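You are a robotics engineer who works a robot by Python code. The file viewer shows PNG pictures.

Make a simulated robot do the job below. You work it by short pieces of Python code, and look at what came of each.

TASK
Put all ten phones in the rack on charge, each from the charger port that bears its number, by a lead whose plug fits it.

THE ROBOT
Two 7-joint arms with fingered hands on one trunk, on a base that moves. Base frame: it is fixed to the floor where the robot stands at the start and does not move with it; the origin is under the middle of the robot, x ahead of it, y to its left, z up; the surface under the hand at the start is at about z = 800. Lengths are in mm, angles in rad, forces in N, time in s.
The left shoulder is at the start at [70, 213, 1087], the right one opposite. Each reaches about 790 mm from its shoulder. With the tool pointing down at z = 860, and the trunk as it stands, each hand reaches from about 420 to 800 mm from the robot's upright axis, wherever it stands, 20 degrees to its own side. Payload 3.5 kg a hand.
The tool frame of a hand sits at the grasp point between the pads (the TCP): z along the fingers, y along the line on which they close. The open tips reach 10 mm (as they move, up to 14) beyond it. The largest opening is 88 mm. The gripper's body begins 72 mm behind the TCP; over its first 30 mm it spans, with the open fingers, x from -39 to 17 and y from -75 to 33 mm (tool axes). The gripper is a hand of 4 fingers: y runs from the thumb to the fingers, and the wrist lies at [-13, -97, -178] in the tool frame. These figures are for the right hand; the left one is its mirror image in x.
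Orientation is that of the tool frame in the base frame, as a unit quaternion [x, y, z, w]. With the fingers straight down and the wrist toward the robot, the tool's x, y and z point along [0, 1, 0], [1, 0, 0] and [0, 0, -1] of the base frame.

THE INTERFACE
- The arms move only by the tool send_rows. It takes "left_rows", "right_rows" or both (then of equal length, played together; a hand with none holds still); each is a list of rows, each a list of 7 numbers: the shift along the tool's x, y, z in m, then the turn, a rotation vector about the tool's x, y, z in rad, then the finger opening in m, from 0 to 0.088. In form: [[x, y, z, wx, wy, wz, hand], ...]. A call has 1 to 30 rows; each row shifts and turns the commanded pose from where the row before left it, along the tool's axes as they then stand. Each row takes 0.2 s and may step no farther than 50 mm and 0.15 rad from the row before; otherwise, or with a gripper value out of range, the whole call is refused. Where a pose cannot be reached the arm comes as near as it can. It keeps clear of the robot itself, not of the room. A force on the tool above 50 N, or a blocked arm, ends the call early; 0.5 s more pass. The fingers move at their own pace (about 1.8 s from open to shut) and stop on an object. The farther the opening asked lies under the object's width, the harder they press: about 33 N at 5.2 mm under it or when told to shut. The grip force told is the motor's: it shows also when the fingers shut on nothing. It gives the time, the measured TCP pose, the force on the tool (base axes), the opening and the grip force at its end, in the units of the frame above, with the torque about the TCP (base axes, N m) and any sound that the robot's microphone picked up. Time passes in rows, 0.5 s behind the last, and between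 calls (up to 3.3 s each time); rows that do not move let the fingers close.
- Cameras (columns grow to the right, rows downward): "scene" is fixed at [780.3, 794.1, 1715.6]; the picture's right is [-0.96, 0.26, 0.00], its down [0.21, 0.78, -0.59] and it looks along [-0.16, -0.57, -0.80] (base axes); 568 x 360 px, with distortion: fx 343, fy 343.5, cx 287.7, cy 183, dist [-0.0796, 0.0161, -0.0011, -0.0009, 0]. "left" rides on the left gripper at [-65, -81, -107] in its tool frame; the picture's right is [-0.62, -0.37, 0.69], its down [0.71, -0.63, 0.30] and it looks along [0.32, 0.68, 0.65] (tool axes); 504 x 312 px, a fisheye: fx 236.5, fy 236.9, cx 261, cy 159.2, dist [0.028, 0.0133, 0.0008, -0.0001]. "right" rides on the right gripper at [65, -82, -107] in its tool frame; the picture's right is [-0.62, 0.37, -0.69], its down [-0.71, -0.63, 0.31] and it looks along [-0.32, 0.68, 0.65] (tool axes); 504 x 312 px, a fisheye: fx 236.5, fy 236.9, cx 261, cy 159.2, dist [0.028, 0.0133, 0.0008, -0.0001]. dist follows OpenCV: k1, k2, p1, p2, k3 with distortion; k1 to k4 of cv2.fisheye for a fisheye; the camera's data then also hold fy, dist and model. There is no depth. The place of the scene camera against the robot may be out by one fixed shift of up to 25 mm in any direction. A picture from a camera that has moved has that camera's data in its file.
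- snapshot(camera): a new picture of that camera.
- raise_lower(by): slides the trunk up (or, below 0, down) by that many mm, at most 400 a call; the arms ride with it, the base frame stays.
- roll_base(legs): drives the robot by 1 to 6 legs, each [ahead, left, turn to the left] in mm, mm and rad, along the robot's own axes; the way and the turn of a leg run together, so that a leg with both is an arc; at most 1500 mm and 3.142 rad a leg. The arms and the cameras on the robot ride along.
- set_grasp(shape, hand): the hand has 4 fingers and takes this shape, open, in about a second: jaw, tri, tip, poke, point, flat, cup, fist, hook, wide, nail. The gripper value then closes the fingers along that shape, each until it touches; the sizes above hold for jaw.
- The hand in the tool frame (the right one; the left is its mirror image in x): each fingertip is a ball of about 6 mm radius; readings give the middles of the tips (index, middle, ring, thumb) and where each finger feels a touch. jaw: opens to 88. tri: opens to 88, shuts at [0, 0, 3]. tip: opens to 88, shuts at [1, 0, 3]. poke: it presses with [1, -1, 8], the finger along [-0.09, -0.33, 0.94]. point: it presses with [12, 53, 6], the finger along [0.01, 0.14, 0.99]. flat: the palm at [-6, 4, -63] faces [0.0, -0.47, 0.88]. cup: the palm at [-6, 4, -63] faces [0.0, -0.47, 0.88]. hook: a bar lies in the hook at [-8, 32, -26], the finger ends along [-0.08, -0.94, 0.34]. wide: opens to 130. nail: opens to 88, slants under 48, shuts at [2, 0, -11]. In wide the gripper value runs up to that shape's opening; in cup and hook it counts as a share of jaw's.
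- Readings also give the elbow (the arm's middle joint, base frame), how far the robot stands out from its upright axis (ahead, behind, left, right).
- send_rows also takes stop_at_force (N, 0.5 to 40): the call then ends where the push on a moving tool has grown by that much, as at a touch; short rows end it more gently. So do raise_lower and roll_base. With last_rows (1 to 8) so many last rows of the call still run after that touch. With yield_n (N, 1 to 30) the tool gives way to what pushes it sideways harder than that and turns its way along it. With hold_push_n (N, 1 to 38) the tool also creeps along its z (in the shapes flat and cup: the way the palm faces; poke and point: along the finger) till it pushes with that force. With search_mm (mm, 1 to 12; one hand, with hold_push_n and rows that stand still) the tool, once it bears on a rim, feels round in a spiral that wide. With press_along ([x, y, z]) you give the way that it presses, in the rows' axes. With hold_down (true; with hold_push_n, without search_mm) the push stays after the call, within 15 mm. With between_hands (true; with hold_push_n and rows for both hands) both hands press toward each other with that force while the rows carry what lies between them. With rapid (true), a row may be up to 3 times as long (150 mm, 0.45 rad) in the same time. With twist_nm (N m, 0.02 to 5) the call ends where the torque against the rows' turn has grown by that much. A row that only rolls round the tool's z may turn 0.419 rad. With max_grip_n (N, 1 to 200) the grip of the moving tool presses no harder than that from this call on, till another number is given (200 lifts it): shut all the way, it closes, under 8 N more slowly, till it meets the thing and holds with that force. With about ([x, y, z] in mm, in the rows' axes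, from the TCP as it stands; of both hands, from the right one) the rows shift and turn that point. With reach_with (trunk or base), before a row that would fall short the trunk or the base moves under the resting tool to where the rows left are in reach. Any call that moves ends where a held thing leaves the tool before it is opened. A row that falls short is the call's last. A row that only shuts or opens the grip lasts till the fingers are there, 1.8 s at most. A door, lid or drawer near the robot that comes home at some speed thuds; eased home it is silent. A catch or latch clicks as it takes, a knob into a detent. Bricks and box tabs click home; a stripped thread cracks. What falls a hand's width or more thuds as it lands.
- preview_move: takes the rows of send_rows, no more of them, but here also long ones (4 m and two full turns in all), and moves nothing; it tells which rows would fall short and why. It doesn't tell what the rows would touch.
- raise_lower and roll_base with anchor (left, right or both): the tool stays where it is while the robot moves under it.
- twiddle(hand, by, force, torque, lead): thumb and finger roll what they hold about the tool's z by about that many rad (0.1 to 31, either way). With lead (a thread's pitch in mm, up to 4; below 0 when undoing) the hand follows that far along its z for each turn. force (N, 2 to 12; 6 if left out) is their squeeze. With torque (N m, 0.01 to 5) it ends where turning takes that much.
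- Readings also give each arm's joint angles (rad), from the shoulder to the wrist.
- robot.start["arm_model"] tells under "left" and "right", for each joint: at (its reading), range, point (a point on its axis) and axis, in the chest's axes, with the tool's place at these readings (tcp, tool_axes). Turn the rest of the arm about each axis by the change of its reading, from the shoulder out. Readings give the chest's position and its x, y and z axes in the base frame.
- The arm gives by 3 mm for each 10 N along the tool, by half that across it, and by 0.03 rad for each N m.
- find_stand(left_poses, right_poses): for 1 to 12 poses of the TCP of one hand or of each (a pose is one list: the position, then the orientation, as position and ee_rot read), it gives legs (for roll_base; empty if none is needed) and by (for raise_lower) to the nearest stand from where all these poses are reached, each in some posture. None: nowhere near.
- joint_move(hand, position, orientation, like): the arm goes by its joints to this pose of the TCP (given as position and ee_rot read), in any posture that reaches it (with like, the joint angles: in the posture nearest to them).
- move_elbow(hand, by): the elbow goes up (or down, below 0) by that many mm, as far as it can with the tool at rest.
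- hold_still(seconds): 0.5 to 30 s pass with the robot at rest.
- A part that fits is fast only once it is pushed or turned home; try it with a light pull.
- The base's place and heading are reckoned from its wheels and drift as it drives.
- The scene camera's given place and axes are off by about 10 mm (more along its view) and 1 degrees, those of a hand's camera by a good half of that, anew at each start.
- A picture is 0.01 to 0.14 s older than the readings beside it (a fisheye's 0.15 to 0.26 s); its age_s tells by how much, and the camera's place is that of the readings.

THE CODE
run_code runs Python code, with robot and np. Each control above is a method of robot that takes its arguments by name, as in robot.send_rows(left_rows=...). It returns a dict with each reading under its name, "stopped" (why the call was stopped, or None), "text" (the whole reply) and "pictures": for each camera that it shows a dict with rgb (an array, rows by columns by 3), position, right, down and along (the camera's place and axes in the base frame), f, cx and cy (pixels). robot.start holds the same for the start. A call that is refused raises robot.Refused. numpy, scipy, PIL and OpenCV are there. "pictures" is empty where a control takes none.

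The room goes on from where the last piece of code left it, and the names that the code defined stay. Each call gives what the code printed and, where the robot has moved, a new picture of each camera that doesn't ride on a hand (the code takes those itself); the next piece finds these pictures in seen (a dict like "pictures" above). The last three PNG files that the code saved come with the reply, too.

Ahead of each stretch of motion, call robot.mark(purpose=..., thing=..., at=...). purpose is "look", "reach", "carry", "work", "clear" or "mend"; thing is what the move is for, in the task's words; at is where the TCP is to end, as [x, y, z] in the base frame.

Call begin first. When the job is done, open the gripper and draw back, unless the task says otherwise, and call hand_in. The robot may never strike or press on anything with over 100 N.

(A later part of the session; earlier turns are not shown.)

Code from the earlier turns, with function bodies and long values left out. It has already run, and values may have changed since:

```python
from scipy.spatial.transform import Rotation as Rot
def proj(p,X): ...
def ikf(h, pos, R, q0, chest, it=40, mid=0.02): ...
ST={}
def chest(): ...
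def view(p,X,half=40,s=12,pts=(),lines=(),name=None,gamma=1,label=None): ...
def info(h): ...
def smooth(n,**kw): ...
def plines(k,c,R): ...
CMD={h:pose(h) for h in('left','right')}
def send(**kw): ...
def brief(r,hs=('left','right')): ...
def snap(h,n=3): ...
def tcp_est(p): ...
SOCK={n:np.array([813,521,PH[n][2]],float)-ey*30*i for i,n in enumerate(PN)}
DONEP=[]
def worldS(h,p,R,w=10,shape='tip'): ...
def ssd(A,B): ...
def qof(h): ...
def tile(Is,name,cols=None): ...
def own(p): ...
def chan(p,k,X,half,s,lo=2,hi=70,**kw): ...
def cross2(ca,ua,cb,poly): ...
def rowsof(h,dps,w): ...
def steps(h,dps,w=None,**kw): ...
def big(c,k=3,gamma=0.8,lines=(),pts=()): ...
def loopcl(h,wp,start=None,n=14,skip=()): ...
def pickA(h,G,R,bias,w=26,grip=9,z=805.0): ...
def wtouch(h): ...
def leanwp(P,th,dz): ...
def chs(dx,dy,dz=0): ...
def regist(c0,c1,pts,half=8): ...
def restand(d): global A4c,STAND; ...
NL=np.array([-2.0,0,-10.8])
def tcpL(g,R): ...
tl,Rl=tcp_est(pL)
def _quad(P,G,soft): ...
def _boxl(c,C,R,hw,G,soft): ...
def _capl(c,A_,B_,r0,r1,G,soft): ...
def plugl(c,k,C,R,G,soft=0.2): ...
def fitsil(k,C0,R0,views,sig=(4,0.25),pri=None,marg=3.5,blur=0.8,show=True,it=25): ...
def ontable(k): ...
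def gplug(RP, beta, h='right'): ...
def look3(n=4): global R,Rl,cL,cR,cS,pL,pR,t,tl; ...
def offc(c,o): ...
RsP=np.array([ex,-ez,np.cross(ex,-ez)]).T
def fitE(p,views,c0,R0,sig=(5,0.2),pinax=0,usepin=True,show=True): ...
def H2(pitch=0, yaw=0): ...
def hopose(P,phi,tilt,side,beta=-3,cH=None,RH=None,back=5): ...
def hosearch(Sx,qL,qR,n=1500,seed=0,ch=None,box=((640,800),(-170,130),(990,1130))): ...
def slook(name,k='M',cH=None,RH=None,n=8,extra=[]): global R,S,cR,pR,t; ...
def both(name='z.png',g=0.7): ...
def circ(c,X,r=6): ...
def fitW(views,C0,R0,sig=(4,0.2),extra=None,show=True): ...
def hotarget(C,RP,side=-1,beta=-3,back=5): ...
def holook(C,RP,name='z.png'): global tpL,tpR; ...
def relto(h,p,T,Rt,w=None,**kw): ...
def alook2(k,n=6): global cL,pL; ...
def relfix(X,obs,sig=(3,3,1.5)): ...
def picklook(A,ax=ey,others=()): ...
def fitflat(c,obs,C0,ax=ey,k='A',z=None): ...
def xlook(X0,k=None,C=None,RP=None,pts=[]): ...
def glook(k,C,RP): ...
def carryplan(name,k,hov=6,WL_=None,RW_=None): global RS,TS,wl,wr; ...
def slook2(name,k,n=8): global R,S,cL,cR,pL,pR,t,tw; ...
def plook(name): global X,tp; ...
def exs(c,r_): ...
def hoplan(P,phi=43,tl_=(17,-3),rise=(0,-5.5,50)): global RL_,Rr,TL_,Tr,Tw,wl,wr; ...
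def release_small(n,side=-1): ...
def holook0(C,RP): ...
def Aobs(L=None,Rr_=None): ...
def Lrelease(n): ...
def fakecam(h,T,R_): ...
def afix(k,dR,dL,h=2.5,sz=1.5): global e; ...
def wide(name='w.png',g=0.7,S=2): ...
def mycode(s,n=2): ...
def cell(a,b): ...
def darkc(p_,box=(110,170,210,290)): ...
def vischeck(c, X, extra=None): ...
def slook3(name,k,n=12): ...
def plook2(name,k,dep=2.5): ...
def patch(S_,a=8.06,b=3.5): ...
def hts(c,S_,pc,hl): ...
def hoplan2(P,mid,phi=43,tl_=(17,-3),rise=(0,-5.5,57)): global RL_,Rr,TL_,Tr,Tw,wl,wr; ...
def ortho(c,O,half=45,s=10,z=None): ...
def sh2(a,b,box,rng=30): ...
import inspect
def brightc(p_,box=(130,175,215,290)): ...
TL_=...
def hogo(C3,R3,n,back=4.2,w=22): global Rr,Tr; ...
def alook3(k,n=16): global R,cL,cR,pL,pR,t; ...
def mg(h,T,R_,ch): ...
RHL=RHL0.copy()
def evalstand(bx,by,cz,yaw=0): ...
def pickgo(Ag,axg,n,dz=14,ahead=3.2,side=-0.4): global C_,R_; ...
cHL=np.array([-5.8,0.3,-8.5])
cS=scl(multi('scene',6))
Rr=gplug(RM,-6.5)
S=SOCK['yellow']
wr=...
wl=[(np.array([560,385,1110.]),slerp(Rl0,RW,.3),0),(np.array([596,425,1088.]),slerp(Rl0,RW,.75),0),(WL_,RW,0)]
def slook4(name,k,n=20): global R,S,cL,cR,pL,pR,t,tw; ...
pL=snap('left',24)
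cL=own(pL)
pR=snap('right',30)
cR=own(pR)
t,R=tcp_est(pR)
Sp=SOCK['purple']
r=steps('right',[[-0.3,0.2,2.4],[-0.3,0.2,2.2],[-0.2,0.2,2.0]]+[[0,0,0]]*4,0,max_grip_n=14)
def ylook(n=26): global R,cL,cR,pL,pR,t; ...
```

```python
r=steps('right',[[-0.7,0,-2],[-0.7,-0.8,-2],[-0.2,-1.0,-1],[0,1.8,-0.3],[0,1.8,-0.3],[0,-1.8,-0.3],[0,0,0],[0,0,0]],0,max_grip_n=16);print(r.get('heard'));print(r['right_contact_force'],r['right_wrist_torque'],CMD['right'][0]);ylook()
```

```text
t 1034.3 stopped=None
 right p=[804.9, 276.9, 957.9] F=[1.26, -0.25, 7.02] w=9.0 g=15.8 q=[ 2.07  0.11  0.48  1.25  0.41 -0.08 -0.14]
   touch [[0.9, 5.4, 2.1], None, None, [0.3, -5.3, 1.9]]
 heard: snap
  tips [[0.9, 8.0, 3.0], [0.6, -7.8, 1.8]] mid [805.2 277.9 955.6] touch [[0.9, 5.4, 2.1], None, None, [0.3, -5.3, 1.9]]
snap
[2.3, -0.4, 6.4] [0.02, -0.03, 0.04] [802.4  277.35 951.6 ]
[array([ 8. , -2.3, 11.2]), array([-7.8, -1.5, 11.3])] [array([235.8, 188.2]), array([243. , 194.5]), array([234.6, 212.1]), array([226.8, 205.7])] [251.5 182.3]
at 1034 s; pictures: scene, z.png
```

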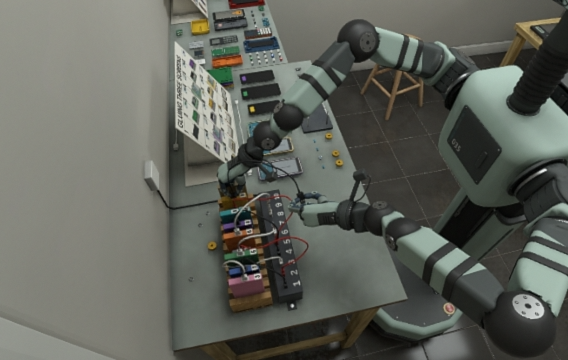

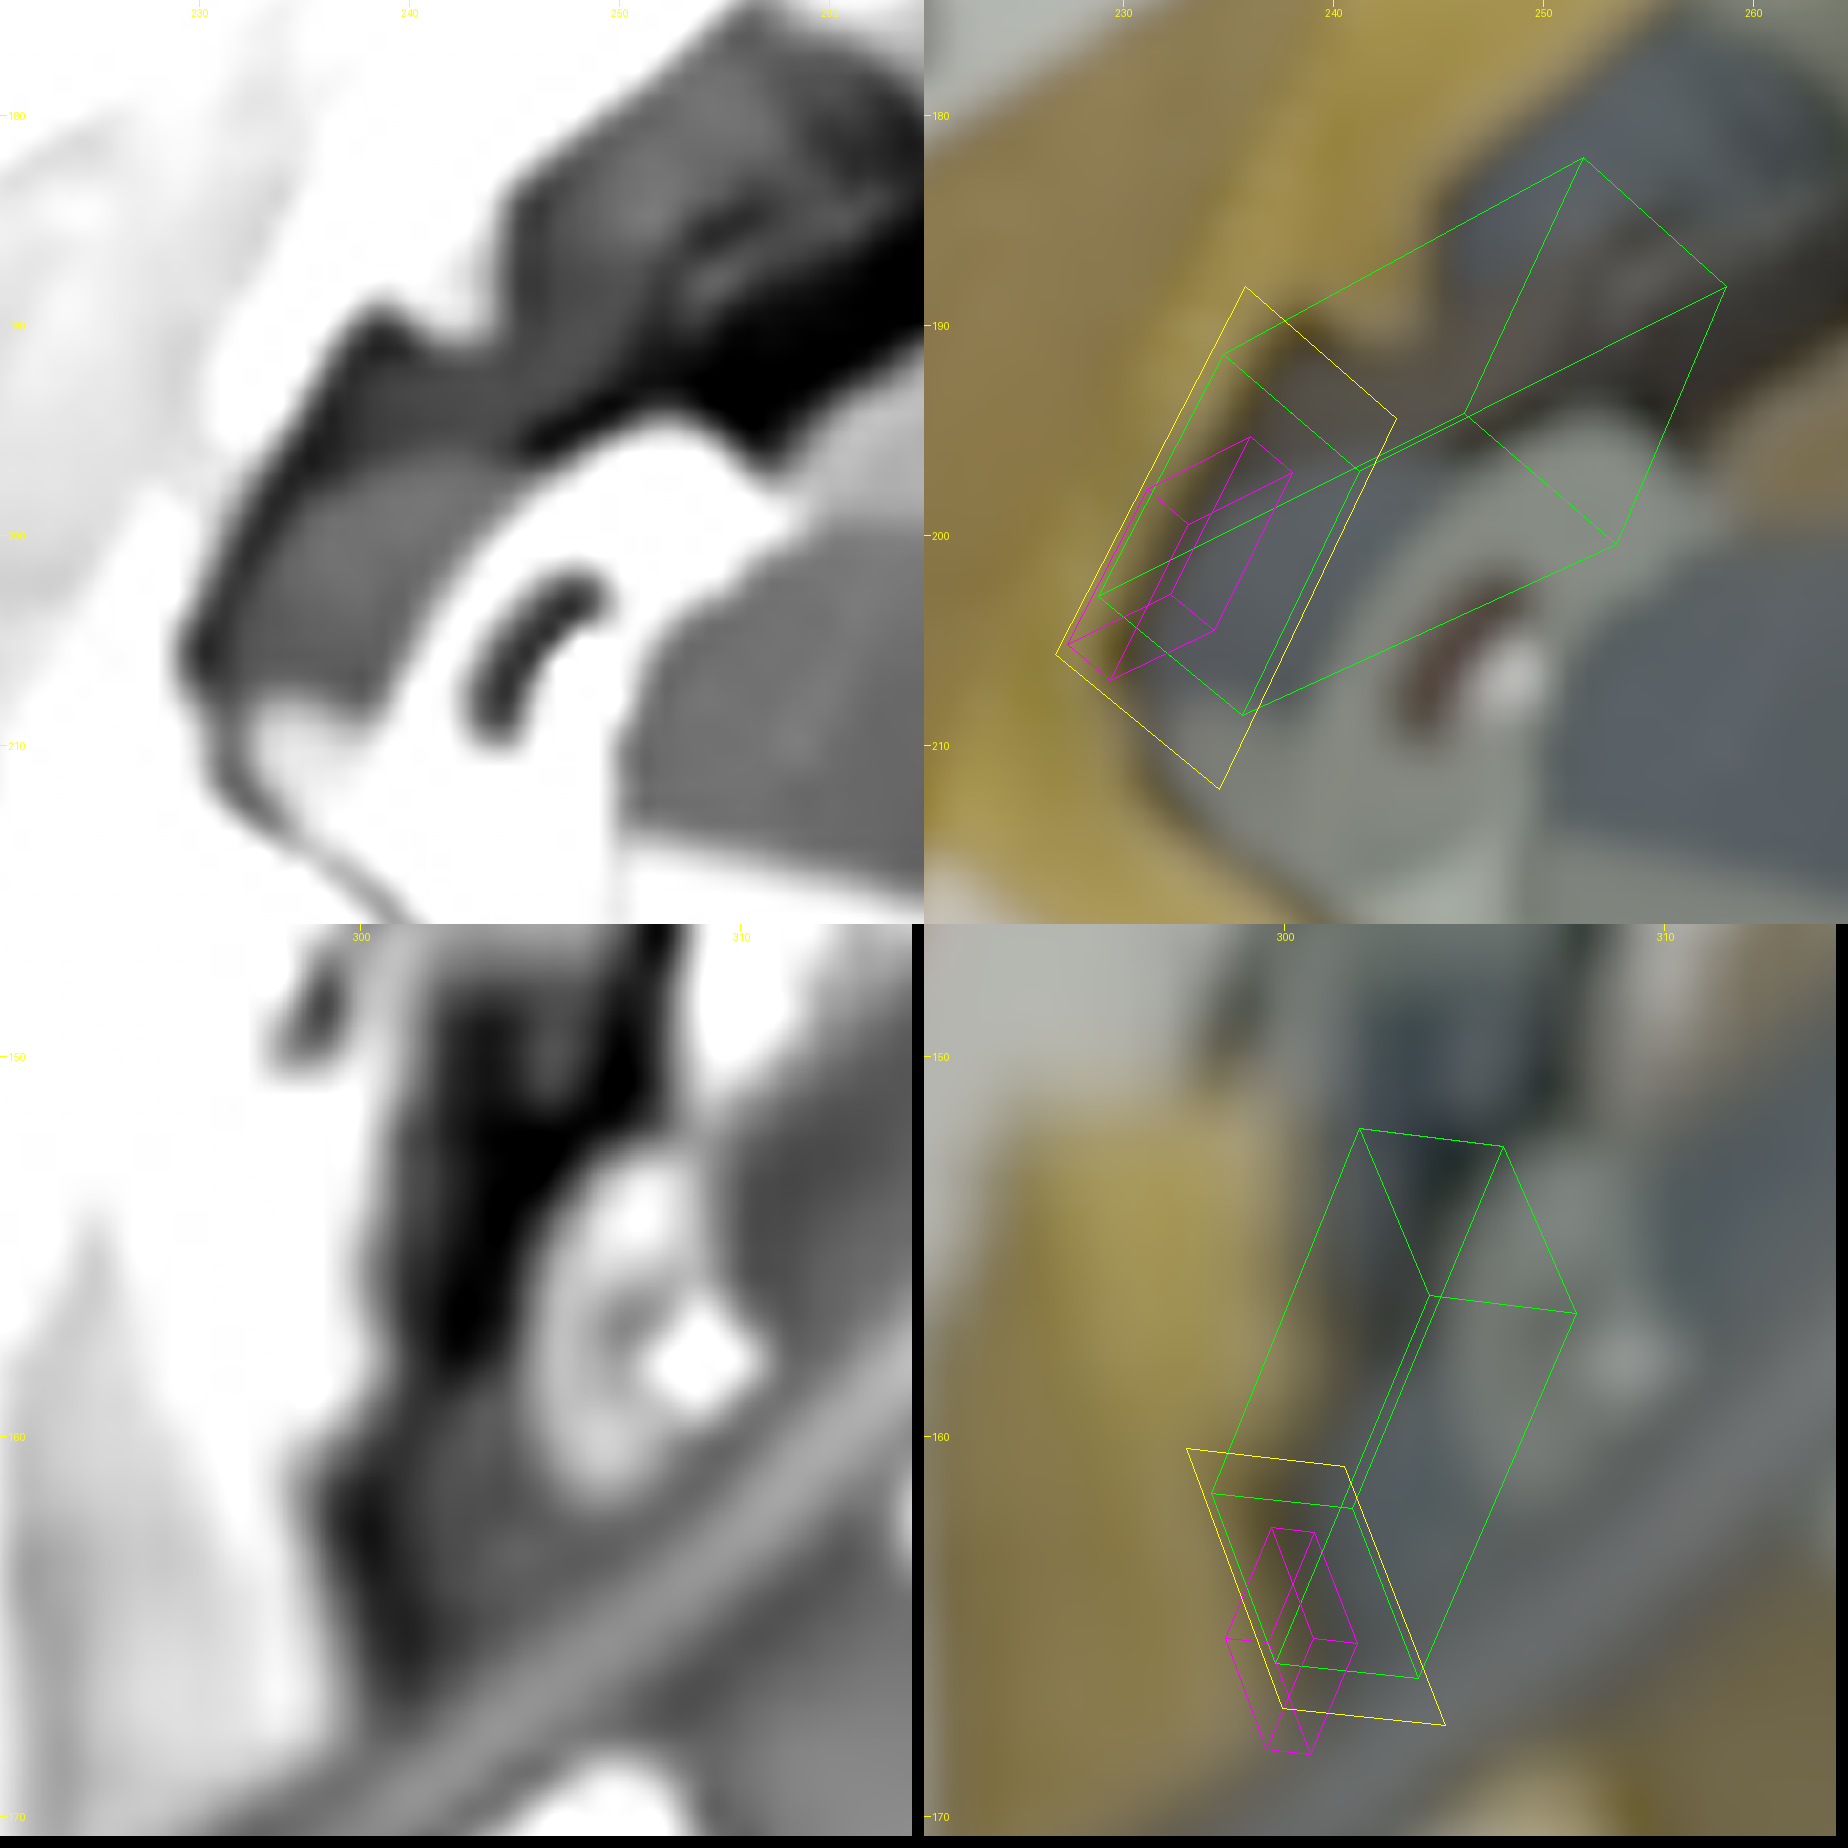

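```python
DONEP.append('yellow')
look3(10)
tile([view(cL,(265,197),30,15,gamma=0.45,lines=plines('A',tl+Rl@cHL,Rl@RHL)),view(cL,(265,197),30,15,gamma=0.45),view(cS,(265,190),42,11,gamma=0.7),big(cL,2)],'z.png',2)
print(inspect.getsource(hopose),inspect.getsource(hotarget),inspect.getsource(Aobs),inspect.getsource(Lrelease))
```

```text
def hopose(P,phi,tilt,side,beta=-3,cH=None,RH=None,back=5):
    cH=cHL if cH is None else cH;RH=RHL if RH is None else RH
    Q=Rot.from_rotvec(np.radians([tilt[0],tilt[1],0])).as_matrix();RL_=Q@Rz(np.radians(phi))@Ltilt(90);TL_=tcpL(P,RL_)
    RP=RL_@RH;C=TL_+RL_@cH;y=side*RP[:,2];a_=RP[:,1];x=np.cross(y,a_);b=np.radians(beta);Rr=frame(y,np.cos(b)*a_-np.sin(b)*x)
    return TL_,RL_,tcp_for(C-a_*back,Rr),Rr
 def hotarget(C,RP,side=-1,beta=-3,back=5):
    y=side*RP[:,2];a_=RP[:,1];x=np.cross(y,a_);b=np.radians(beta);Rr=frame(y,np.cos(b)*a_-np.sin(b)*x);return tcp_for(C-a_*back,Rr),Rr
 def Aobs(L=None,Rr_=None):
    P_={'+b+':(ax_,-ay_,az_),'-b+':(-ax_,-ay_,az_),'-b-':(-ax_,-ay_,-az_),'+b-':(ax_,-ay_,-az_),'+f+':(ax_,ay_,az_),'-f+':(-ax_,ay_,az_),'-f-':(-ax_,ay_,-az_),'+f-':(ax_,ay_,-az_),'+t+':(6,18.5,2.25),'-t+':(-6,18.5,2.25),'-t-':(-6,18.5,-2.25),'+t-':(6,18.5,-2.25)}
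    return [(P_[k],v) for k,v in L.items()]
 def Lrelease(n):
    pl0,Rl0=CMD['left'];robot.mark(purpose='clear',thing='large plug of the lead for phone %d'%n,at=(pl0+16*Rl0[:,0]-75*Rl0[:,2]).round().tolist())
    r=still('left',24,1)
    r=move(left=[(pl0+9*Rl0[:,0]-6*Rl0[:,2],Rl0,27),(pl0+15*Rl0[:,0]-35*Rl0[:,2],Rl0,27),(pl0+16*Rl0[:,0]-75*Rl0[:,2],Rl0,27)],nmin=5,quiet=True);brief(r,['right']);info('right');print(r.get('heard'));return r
at 1034 s; pictures: z.png
```

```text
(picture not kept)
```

```python
cHL2,RHL2=fitE(pL,[(cL,0.3,Aobs({'+b+':(274.7,176.5),'-b+':(284.7,193.3),'-b-':(290,196.3),'+f+':(254.3,194),'+t+':(246.3,205.3),'-t+':(252.5,219),'-t-':(256.5,221)}))],cHL,RHL)
print(np.degrees(Rot.from_matrix(RHL.T@RHL2).as_rotvec()))
s9=[(299.5,191),(297,184),(293,178),(286,172.5),(277,167.5),(268,164),(258,162),(248,162.5),(238,163),(231,166),(228,171),(228,178),(228.5,186)]
for u in [(300,172),(322,153),(337,133),(345,115),(345,97),(343,80),(348,65),(345,60),(333,67),(326,80),(324,89)]:
    d,X_=cross2(cL,u,cS,s9);print(u,round(d,1),X_.round())
SR=worldS('right',*CMD['right'],10);print(SR[SR[:,2]>1040].round())
tile([view(cL,(335,110),60,8,gamma=0.6),view(cS,(262,175),42,11,gamma=0.6)],'z.png',2)
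```

```text
res [-0.  -0.  -0.1 -0.1  0.2  0.   0.1  0.4 -0.2 -0.3 -0.2  0.2  0.2 -0.3] offs [0. 0.] 
 c [-5.2  0.1 -5.4] axis [ 0.99  0.   -0.13] wide [-0.  1. -0.] pinch in plug [0.  3.  5.9]
[ 7.54 -0.23 -0.11]
(300, 172) 0.0 [ 652.  368. 1058.]
(322, 153) 0.0 [ 658.  355. 1070.]
(337, 133) 0.1 [ 670.  343. 1079.]
(345, 115) 0.0 [ 685.  331. 1087.]
(345, 97) 0.0 [ 693.  332. 1098.]
(343, 80) 0.0 [ 702.  333. 1108.]
(348, 65) 0.9 [ 724.  322. 1115.]
(345, 60) 0.6 [ 729.  323. 1118.]
(333, 67) 0.0 [ 693.  350. 1117.]
(326, 80) 0.0 [ 679.  360. 1110.]
(324, 89) 0.0 [ 675.  361. 1106.]
[[ 766.  245. 1042.   14.]
 [ 756.  246. 1047.   15.]
 [ 746.  246. 1052.   15.]
 [ 736.  246. 1057.   15.]
 [ 767.  259. 1044.   14.]
 [ 757.  259. 1049.   15.]
 [ 747.  260. 1053.   15.]
 [ 737.  260. 1058.   15.]
 [ 778.  273. 1040.   14.]
 [ 768.  273. 1045.   14.]
 [ 758.  273. 1050.   15.]
 [ 748.  274. 1055.   15.]
 [ 738.  274. 1060.   15.]
 [ 739.  258. 1066.   30.]
 [ 730.  257. 1077.   31.]
 [ 721.  256. 1088.   32.]
 [ 712.  256. 1099.   32.]
 [ 702.  255. 1110.   33.]
 [ 693.  254. 1121.   34.]
 [ 713.  339. 1064.   19.]
 [ 711.  292. 1068.   10.]
 [ 711.  300. 1068.   10.]
 [ 712.  308. 1067.   10.]
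 [ 712.  316. 1067.   10.]
 [ 712.  324. 1067.   10.]
 [ 712.  332. 1067.   10.]]
at 1034 s; pictures: z.png
```

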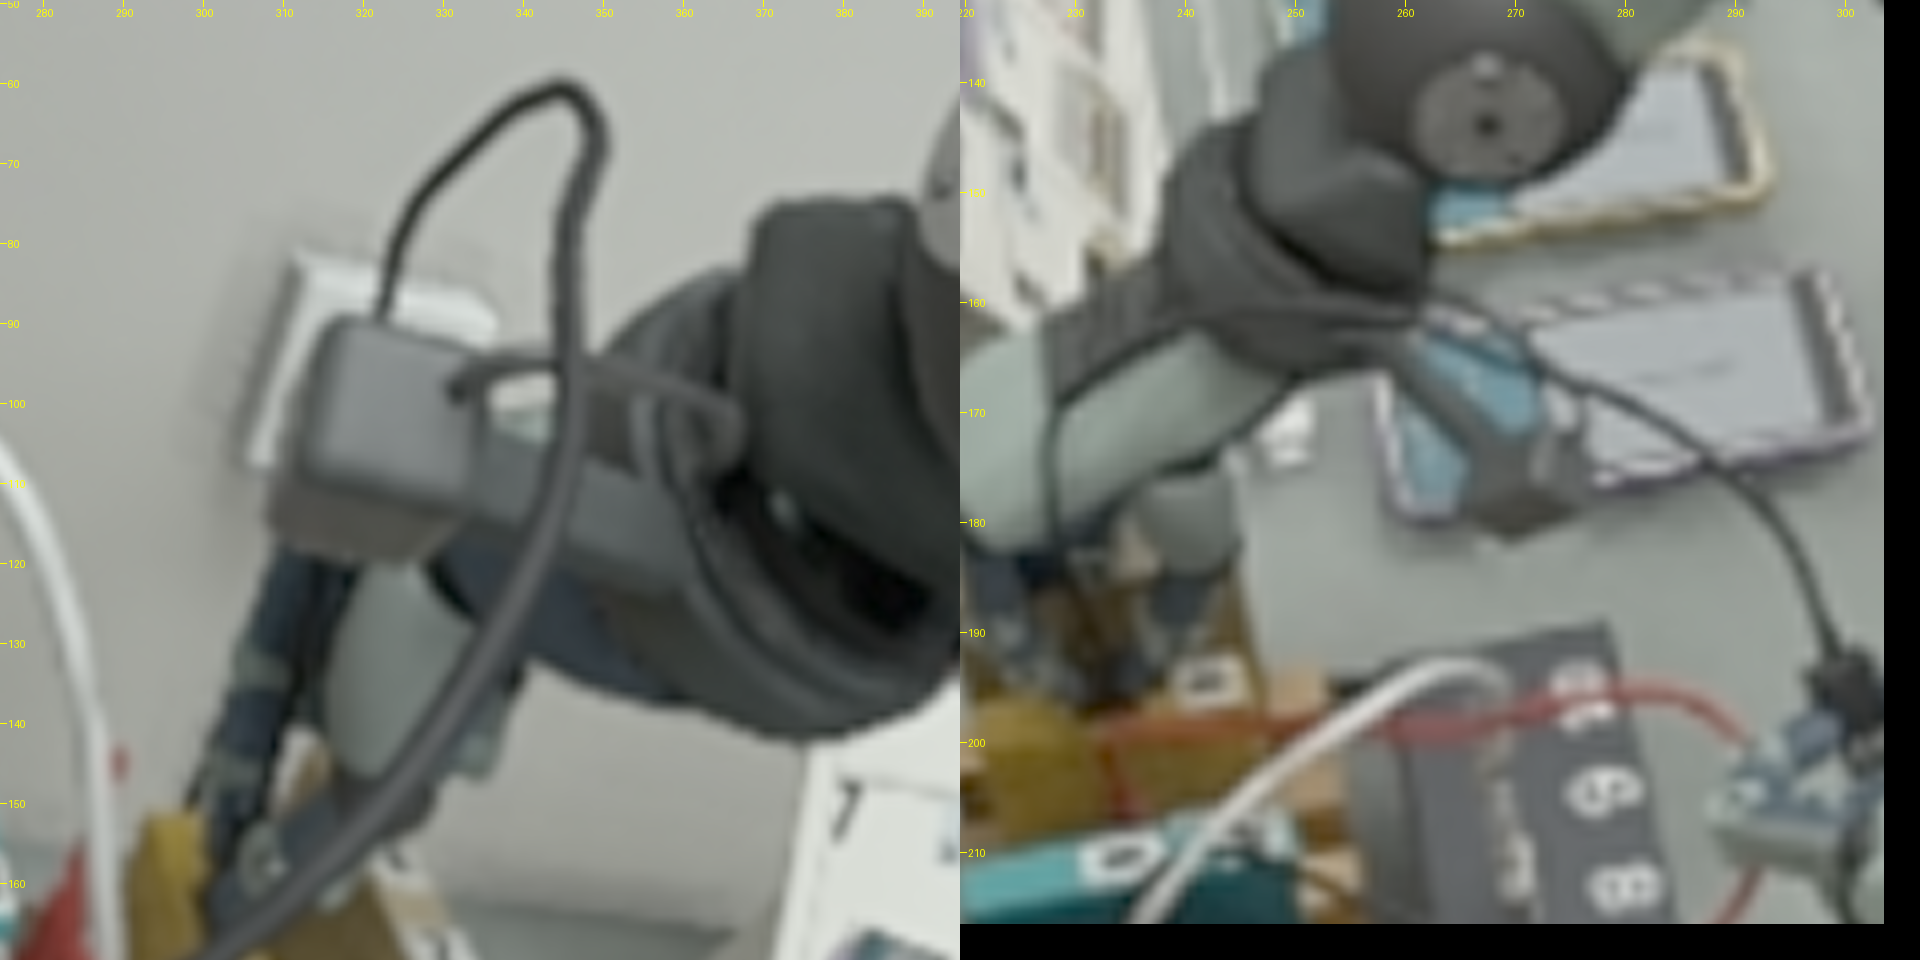

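```python
cHL,RHL=cHL2,RHL2
sv0=dict(CMD);pl0,Rl0=CMD['left'];CMD['left']=(pl0+[14,12,42],Rl0)
hoplan2((722,215,1082),[((676,392,1098),.1),((690,350,1110),.45),((710,270,1100),.82)],phi=45,tl_=(13,-3),rise=(1.2,-7,36))
print([w[0].round() for w in wr],[w[0].round() for w in wl],Rr,TL_)
CMD.update(sv0)
```

```text
mutual 33 at 30; dist [208. 202. 187. 172. 156. 136. 119. 107.  87.  71.  67.]
  left clear 106.1 ('tan', 1.0) ikerr 0.1 margin 0.23 [ 1.67 -0.17  1.21  1.33  0.3   1.29  0.43]
  right clear 7.0 ('Pyellow', 0.0) ikerr 0.0 margin 0.40 [ 2.57  0.38  0.52  1.55  0.89 -0.48  0.34]
[53, 52, 55, 56, 60, 65, 61, 61, 62, 62, 64, 67, 71, 77] [33, 49, 66, 83, 100, 116, 133, 149, 166, 183, 188, 189, 189, 190]
grasp ik 0.0 0.55 [ 729.  208. 1079.] [ 689.  164. 1109.]
[array([ 783.,  228., 1061.]), array([ 729.,  169., 1115.]), array([ 689.,  164., 1109.])] [array([ 676.,  392., 1098.]), array([ 690.,  350., 1110.]), array([ 710.,  270., 1100.]), array([ 729.,  208., 1079.])] [[ 0.73  0.69  0.  ]
 [ 0.64 -0.68  0.35]
 [ 0.24 -0.26 -0.94]] [ 729.47  207.68 1078.65]
at 1034 s; pictures: none, as the robot has not moved
```

```python
robot.mark(purpose='clear',thing='small plug in phone 9',at=(CMD['right'][0]+[1.2,-7,36]).round().tolist())
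rr=rowsof('right',[[0.8,0.3,4]],0)+rowsof('right',[[0.4,0.2,3],[0.3,0,2.5],[0.2,0,3]],20)+rowsof('right',[[0,-1.5,9],[-0.5,-6,14.5]],23)
lr=rowsof('left',[np.array([14,12,42.])*u for u in (.06,.14,.2,.2,.2,.2)],0)
r=send(left_rows=lr,right_rows=rr);brief(r,['right','left']);print(r.get('heard'))
look3(8);cR_y=cR;wide()
if not r['stopped']:
    robot.mark(purpose='carry',thing='large plug of the lead for phone 9, to the right hand',at=TL_.round().tolist())
    r=smooth(16,left=wl,right=wr,tail=3);print(r.get('heard'));info('left')
look3(8);CA=tl+Rl@cHL;RA=Rl@RHL
holook0(CA,RA)
```

```text
t 1036.1 stopped=None
 right p=[803.1, 269.8, 988.2] F=[1.0, 0.4, 0.5] w=21.1 g=0.0 q=[ 2.14  0.12  0.48  1.26  0.43 -0.14 -0.14]
 left p=[661.2, 392.4, 1075.2] F=[-0.4, -0.5, -0.5] w=12.5 g=7.2 q=[1.94 0.7  1.17 2.08 0.32 0.56 0.18]
   touch [[-0.4, 8.5, -8.2], None, None, [-0.4, -7.6, -7.9]]
None
t 1040.9 stopped=None
 left p=[729.2, 207.9, 1080.2] F=[-0.25, 0.04, 0.08] w=12.5 g=6.9 q=[ 1.67 -0.17  1.21  1.34  0.29  1.3   0.42]
   touch [[0.0, 7.9, -7.9], None, None, [-0.2, -7.7, -6.0]]
 right p=[688.5, 164.6, 1109.0] F=[0.13, -0.15, -0.19] w=20.5 g=0.1 q=[ 2.58  0.38  0.51  1.57  0.87 -0.47  0.36]
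  err left [-0.3  0.2  1.5] [ 0.1  0.  -0.1]
  err right [-0.4  0.3 -0.2] [-0.2 -0.1 -0.1]
None
  tips [[-3.6, 11.7, -11.8], [-2.4, -11.9, -11.5]] mid [ 721.   215.5 1084.6] touch [[0.0, 7.9, -7.9], None, None, [-0.2, -7.7, -6.0]]
at 1041 s; pictures: scene, w.png, z.png
```

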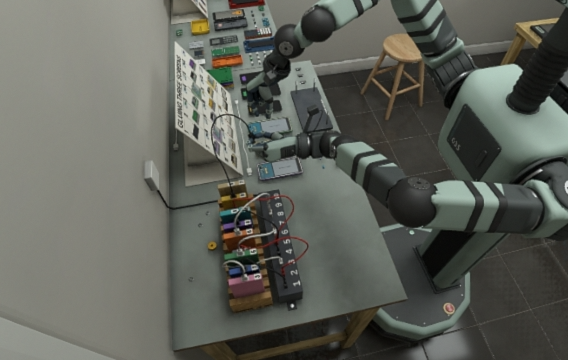

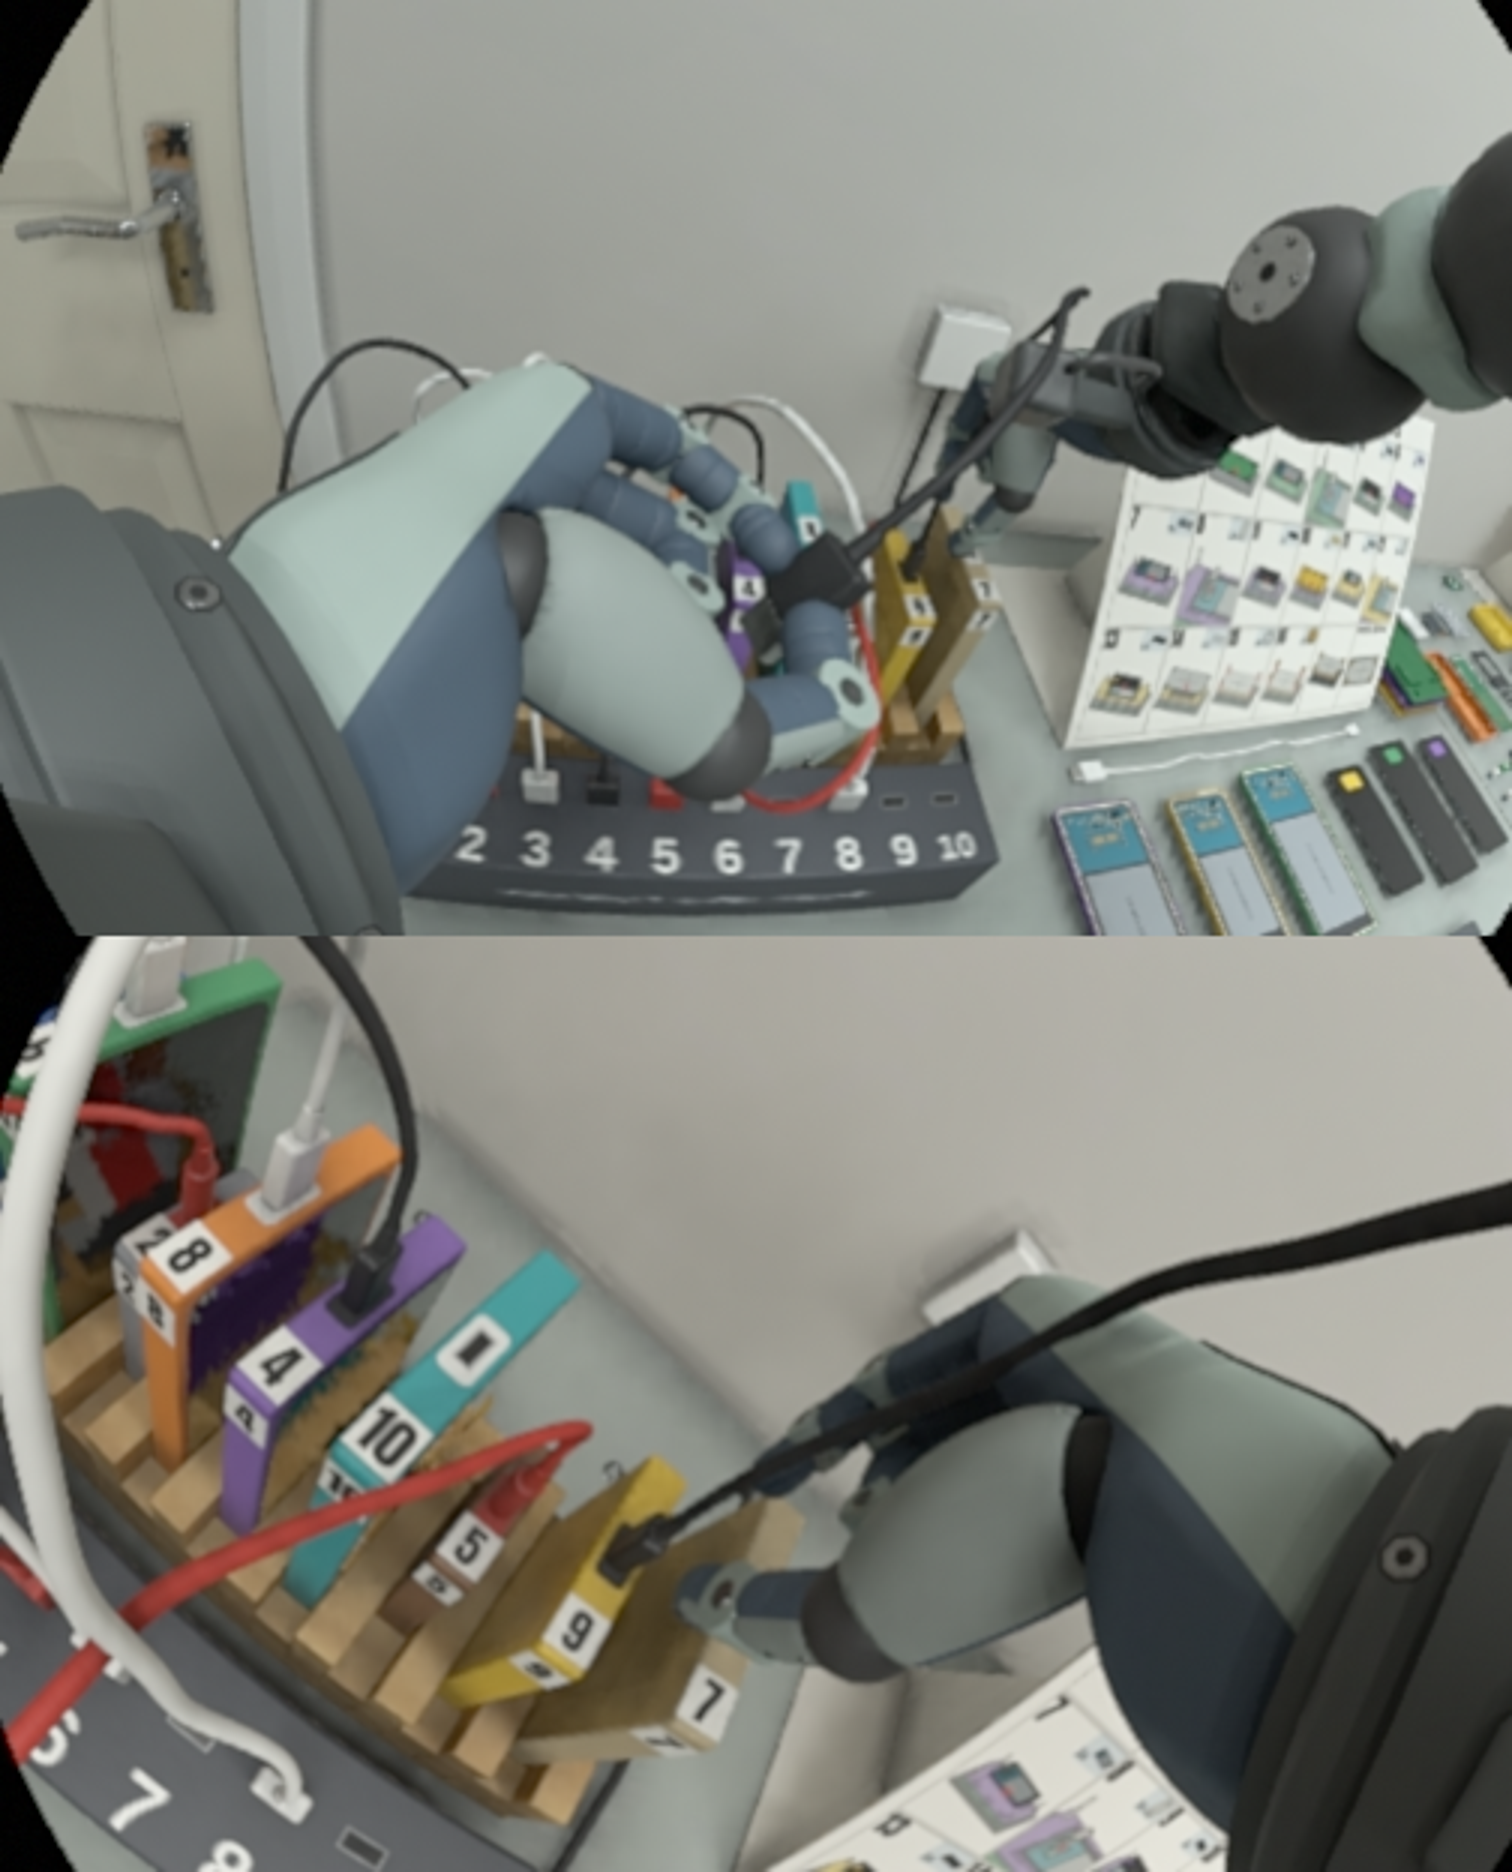

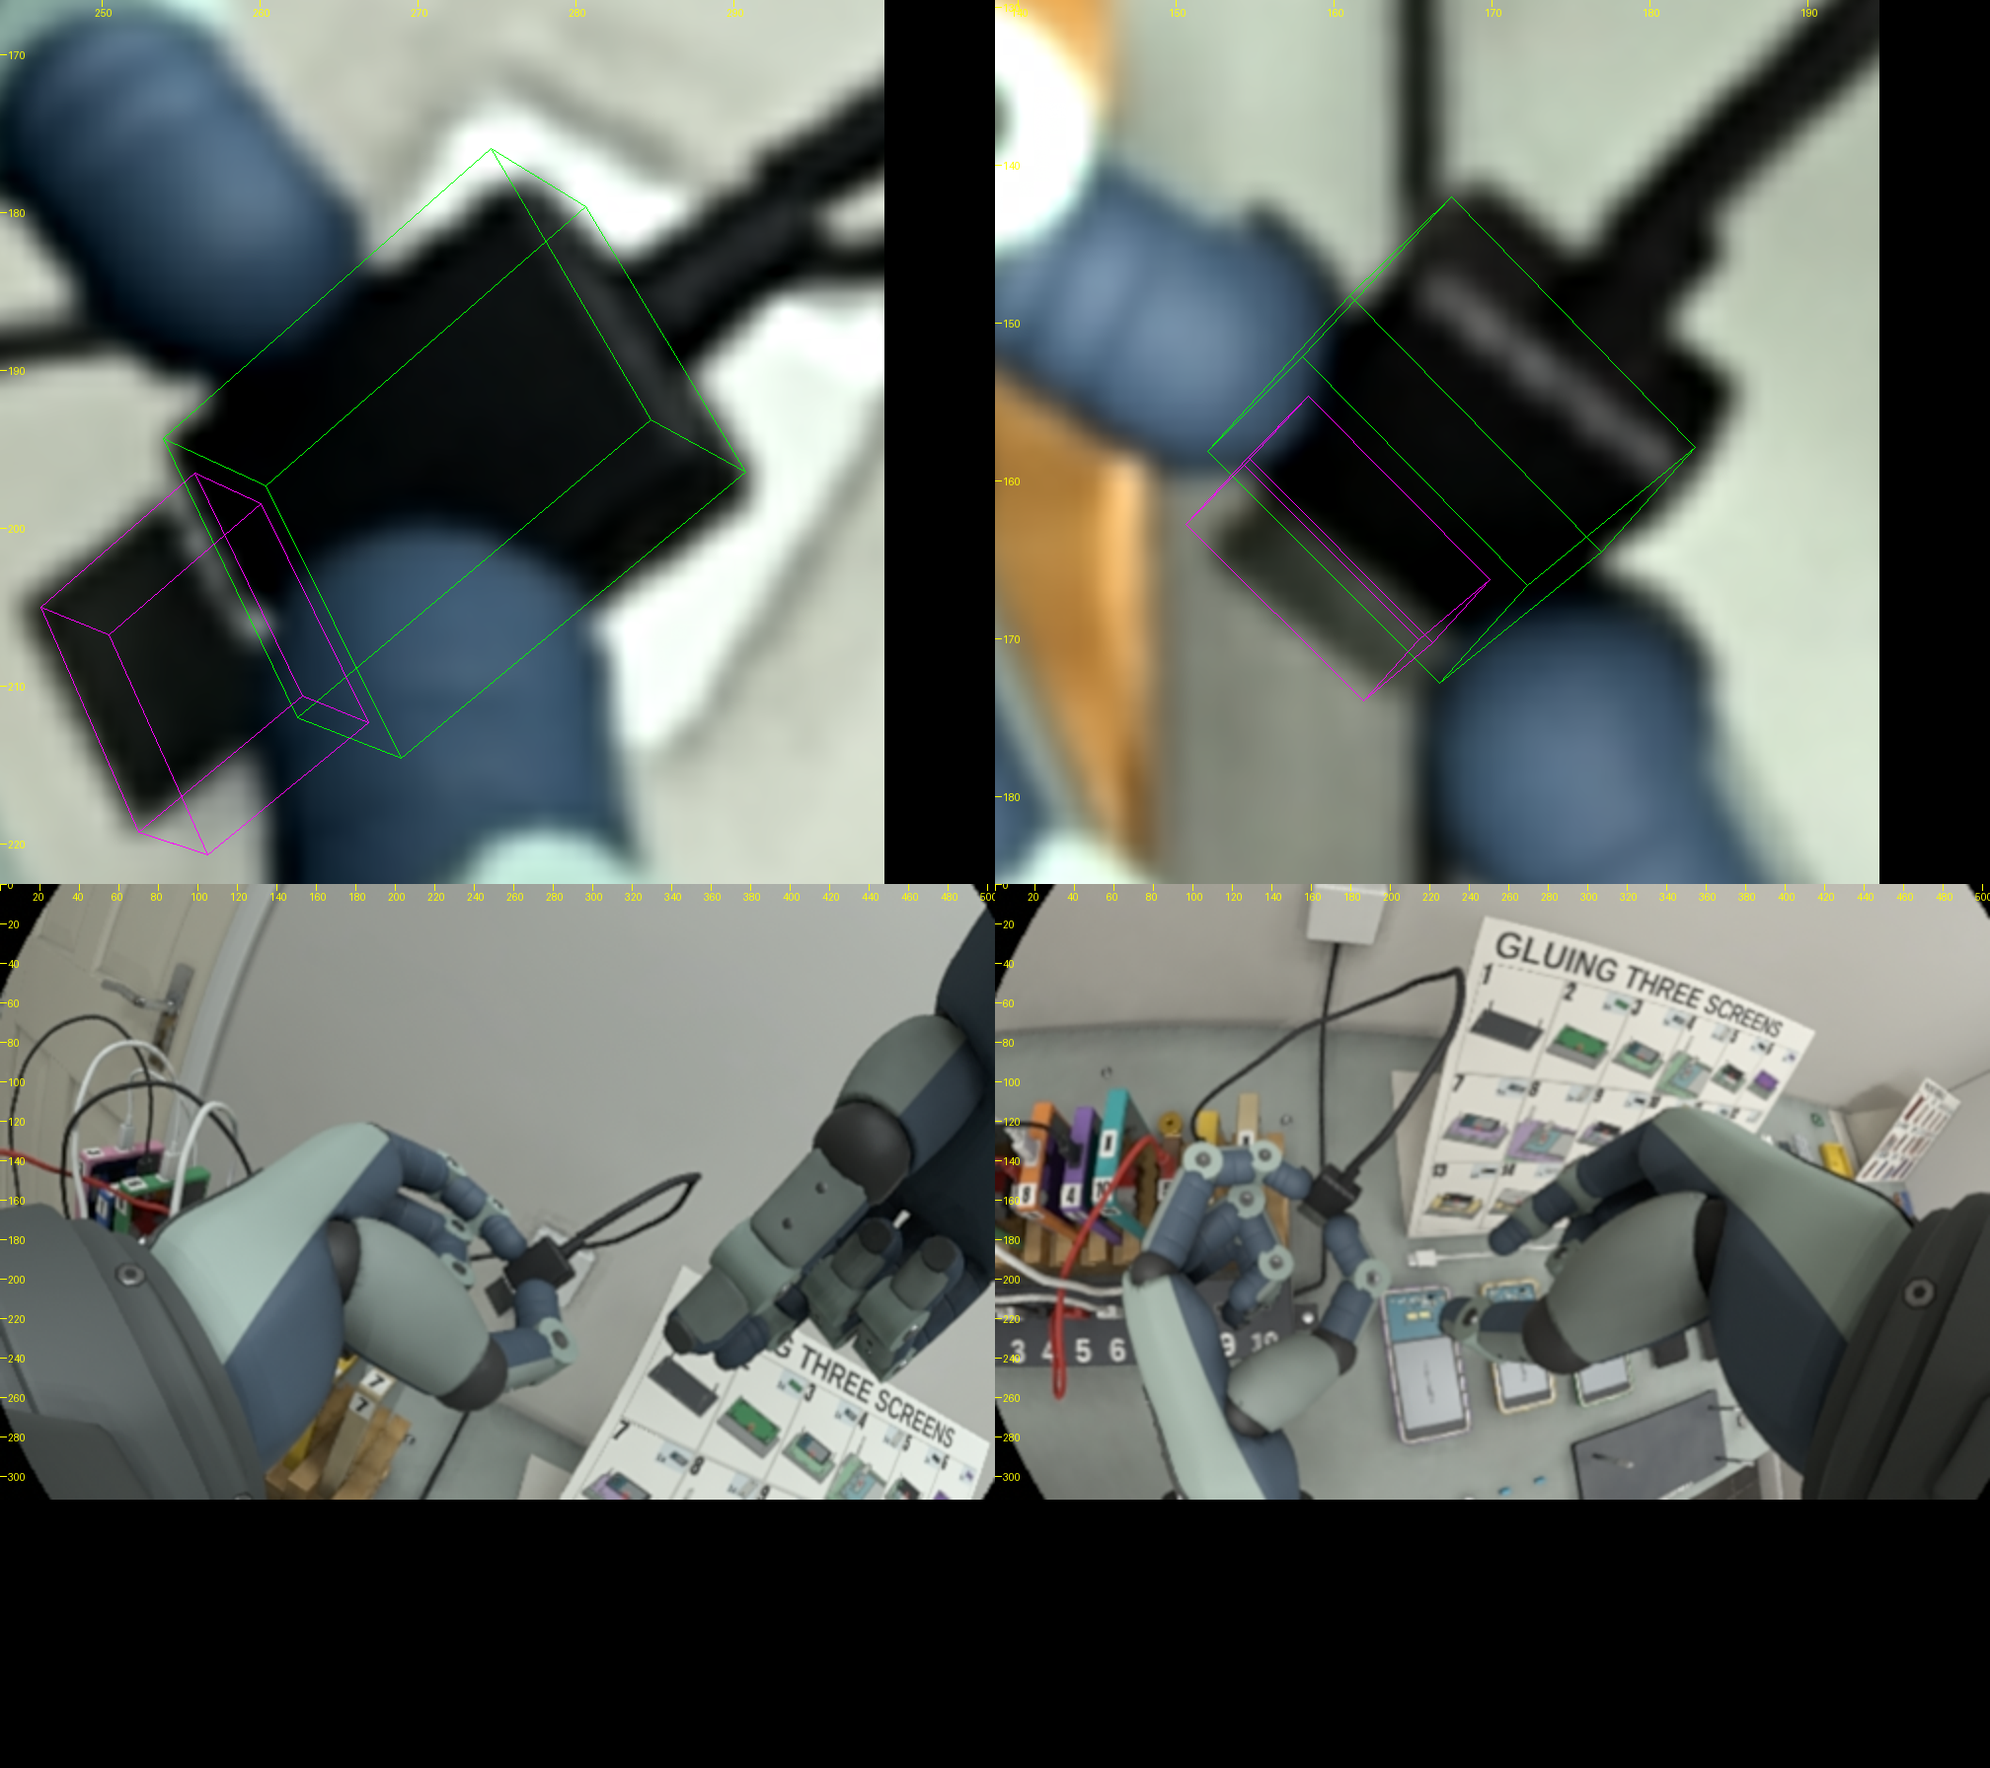

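```python
oL=Aobs({'+b+':(276.2,177.2),'-b+':(285.7,194),'-b-':(291.3,197.3),'+f+':(253.5,194.7),'+t+':(244.7,204.7),'-t+':(252,219)})
oR=Aobs({'+b-':(169,140.8),'+b+':(164.5,146.5),'-b+':(181.7,159.8),'-b-':(185.5,153.8),'+f+':(154.7,158.7),'-f+':(168.5,169.7),'+t+':(152,164.3),'-t+':(163,173.5)})
C3,R3=fitW([(cL,0.8,oL),(cR,0.4,oR)],CA,RA);print(R3.T@(tl+Rl@NL-C3),R3)
Tr,Rr=hotarget(C3,R3,back=4.2);q,e_,m_=ikf('right',Tr,Rr,qof('right'),chest());print(e_,m_,ssd(worldS('right',Tr,Rr,22),worldS('left',tl,Rl,12,'nail')),np.degrees(Rot.from_matrix(Rr@CMD['right'][1].T).as_rotvec()))
Sy=SOCK['yellow']
tile([view(cR_y,Sy+[0,0,10],18,25,gamma=0.5),view(cR_y,Sp+[0,0,10],18,25,gamma=0.5),view(cL,C3,24,19,gamma=0.5,lines=plines('A',C3,R3)),view(cR,C3,24,19,gamma=0.5,lines=plines('A',C3,R3))],'z.png',2)
```

```text
res [-0.6  0.1  1.2  0.5 -0.5  0.   0.3 -0.4 -0.1 -0.1  0.2  0.2  0.1 -0.5 -0.1 -0.2 -0.7  0.4 -0.3  0.1 -0.7 -0.6  1.   1.1 -0.7 -0.6  0.6  0.2] offs [-1.4 -1.   0.5  0. ] 
 d(local) [ 0.   0.5 -2.5] rot(local) [ 6.9 -6.4  0.8]
[0.76 4.26 6.84] [[ 0.65 -0.13 -0.75]
 [ 0.73  0.39  0.56]
 [ 0.22 -0.91  0.35]]
1.6077746776921858e-13 0.5729037957113192 2.8151129562398864 [4.78 3.04 7.43]
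at 1041 s; pictures: z.png
```

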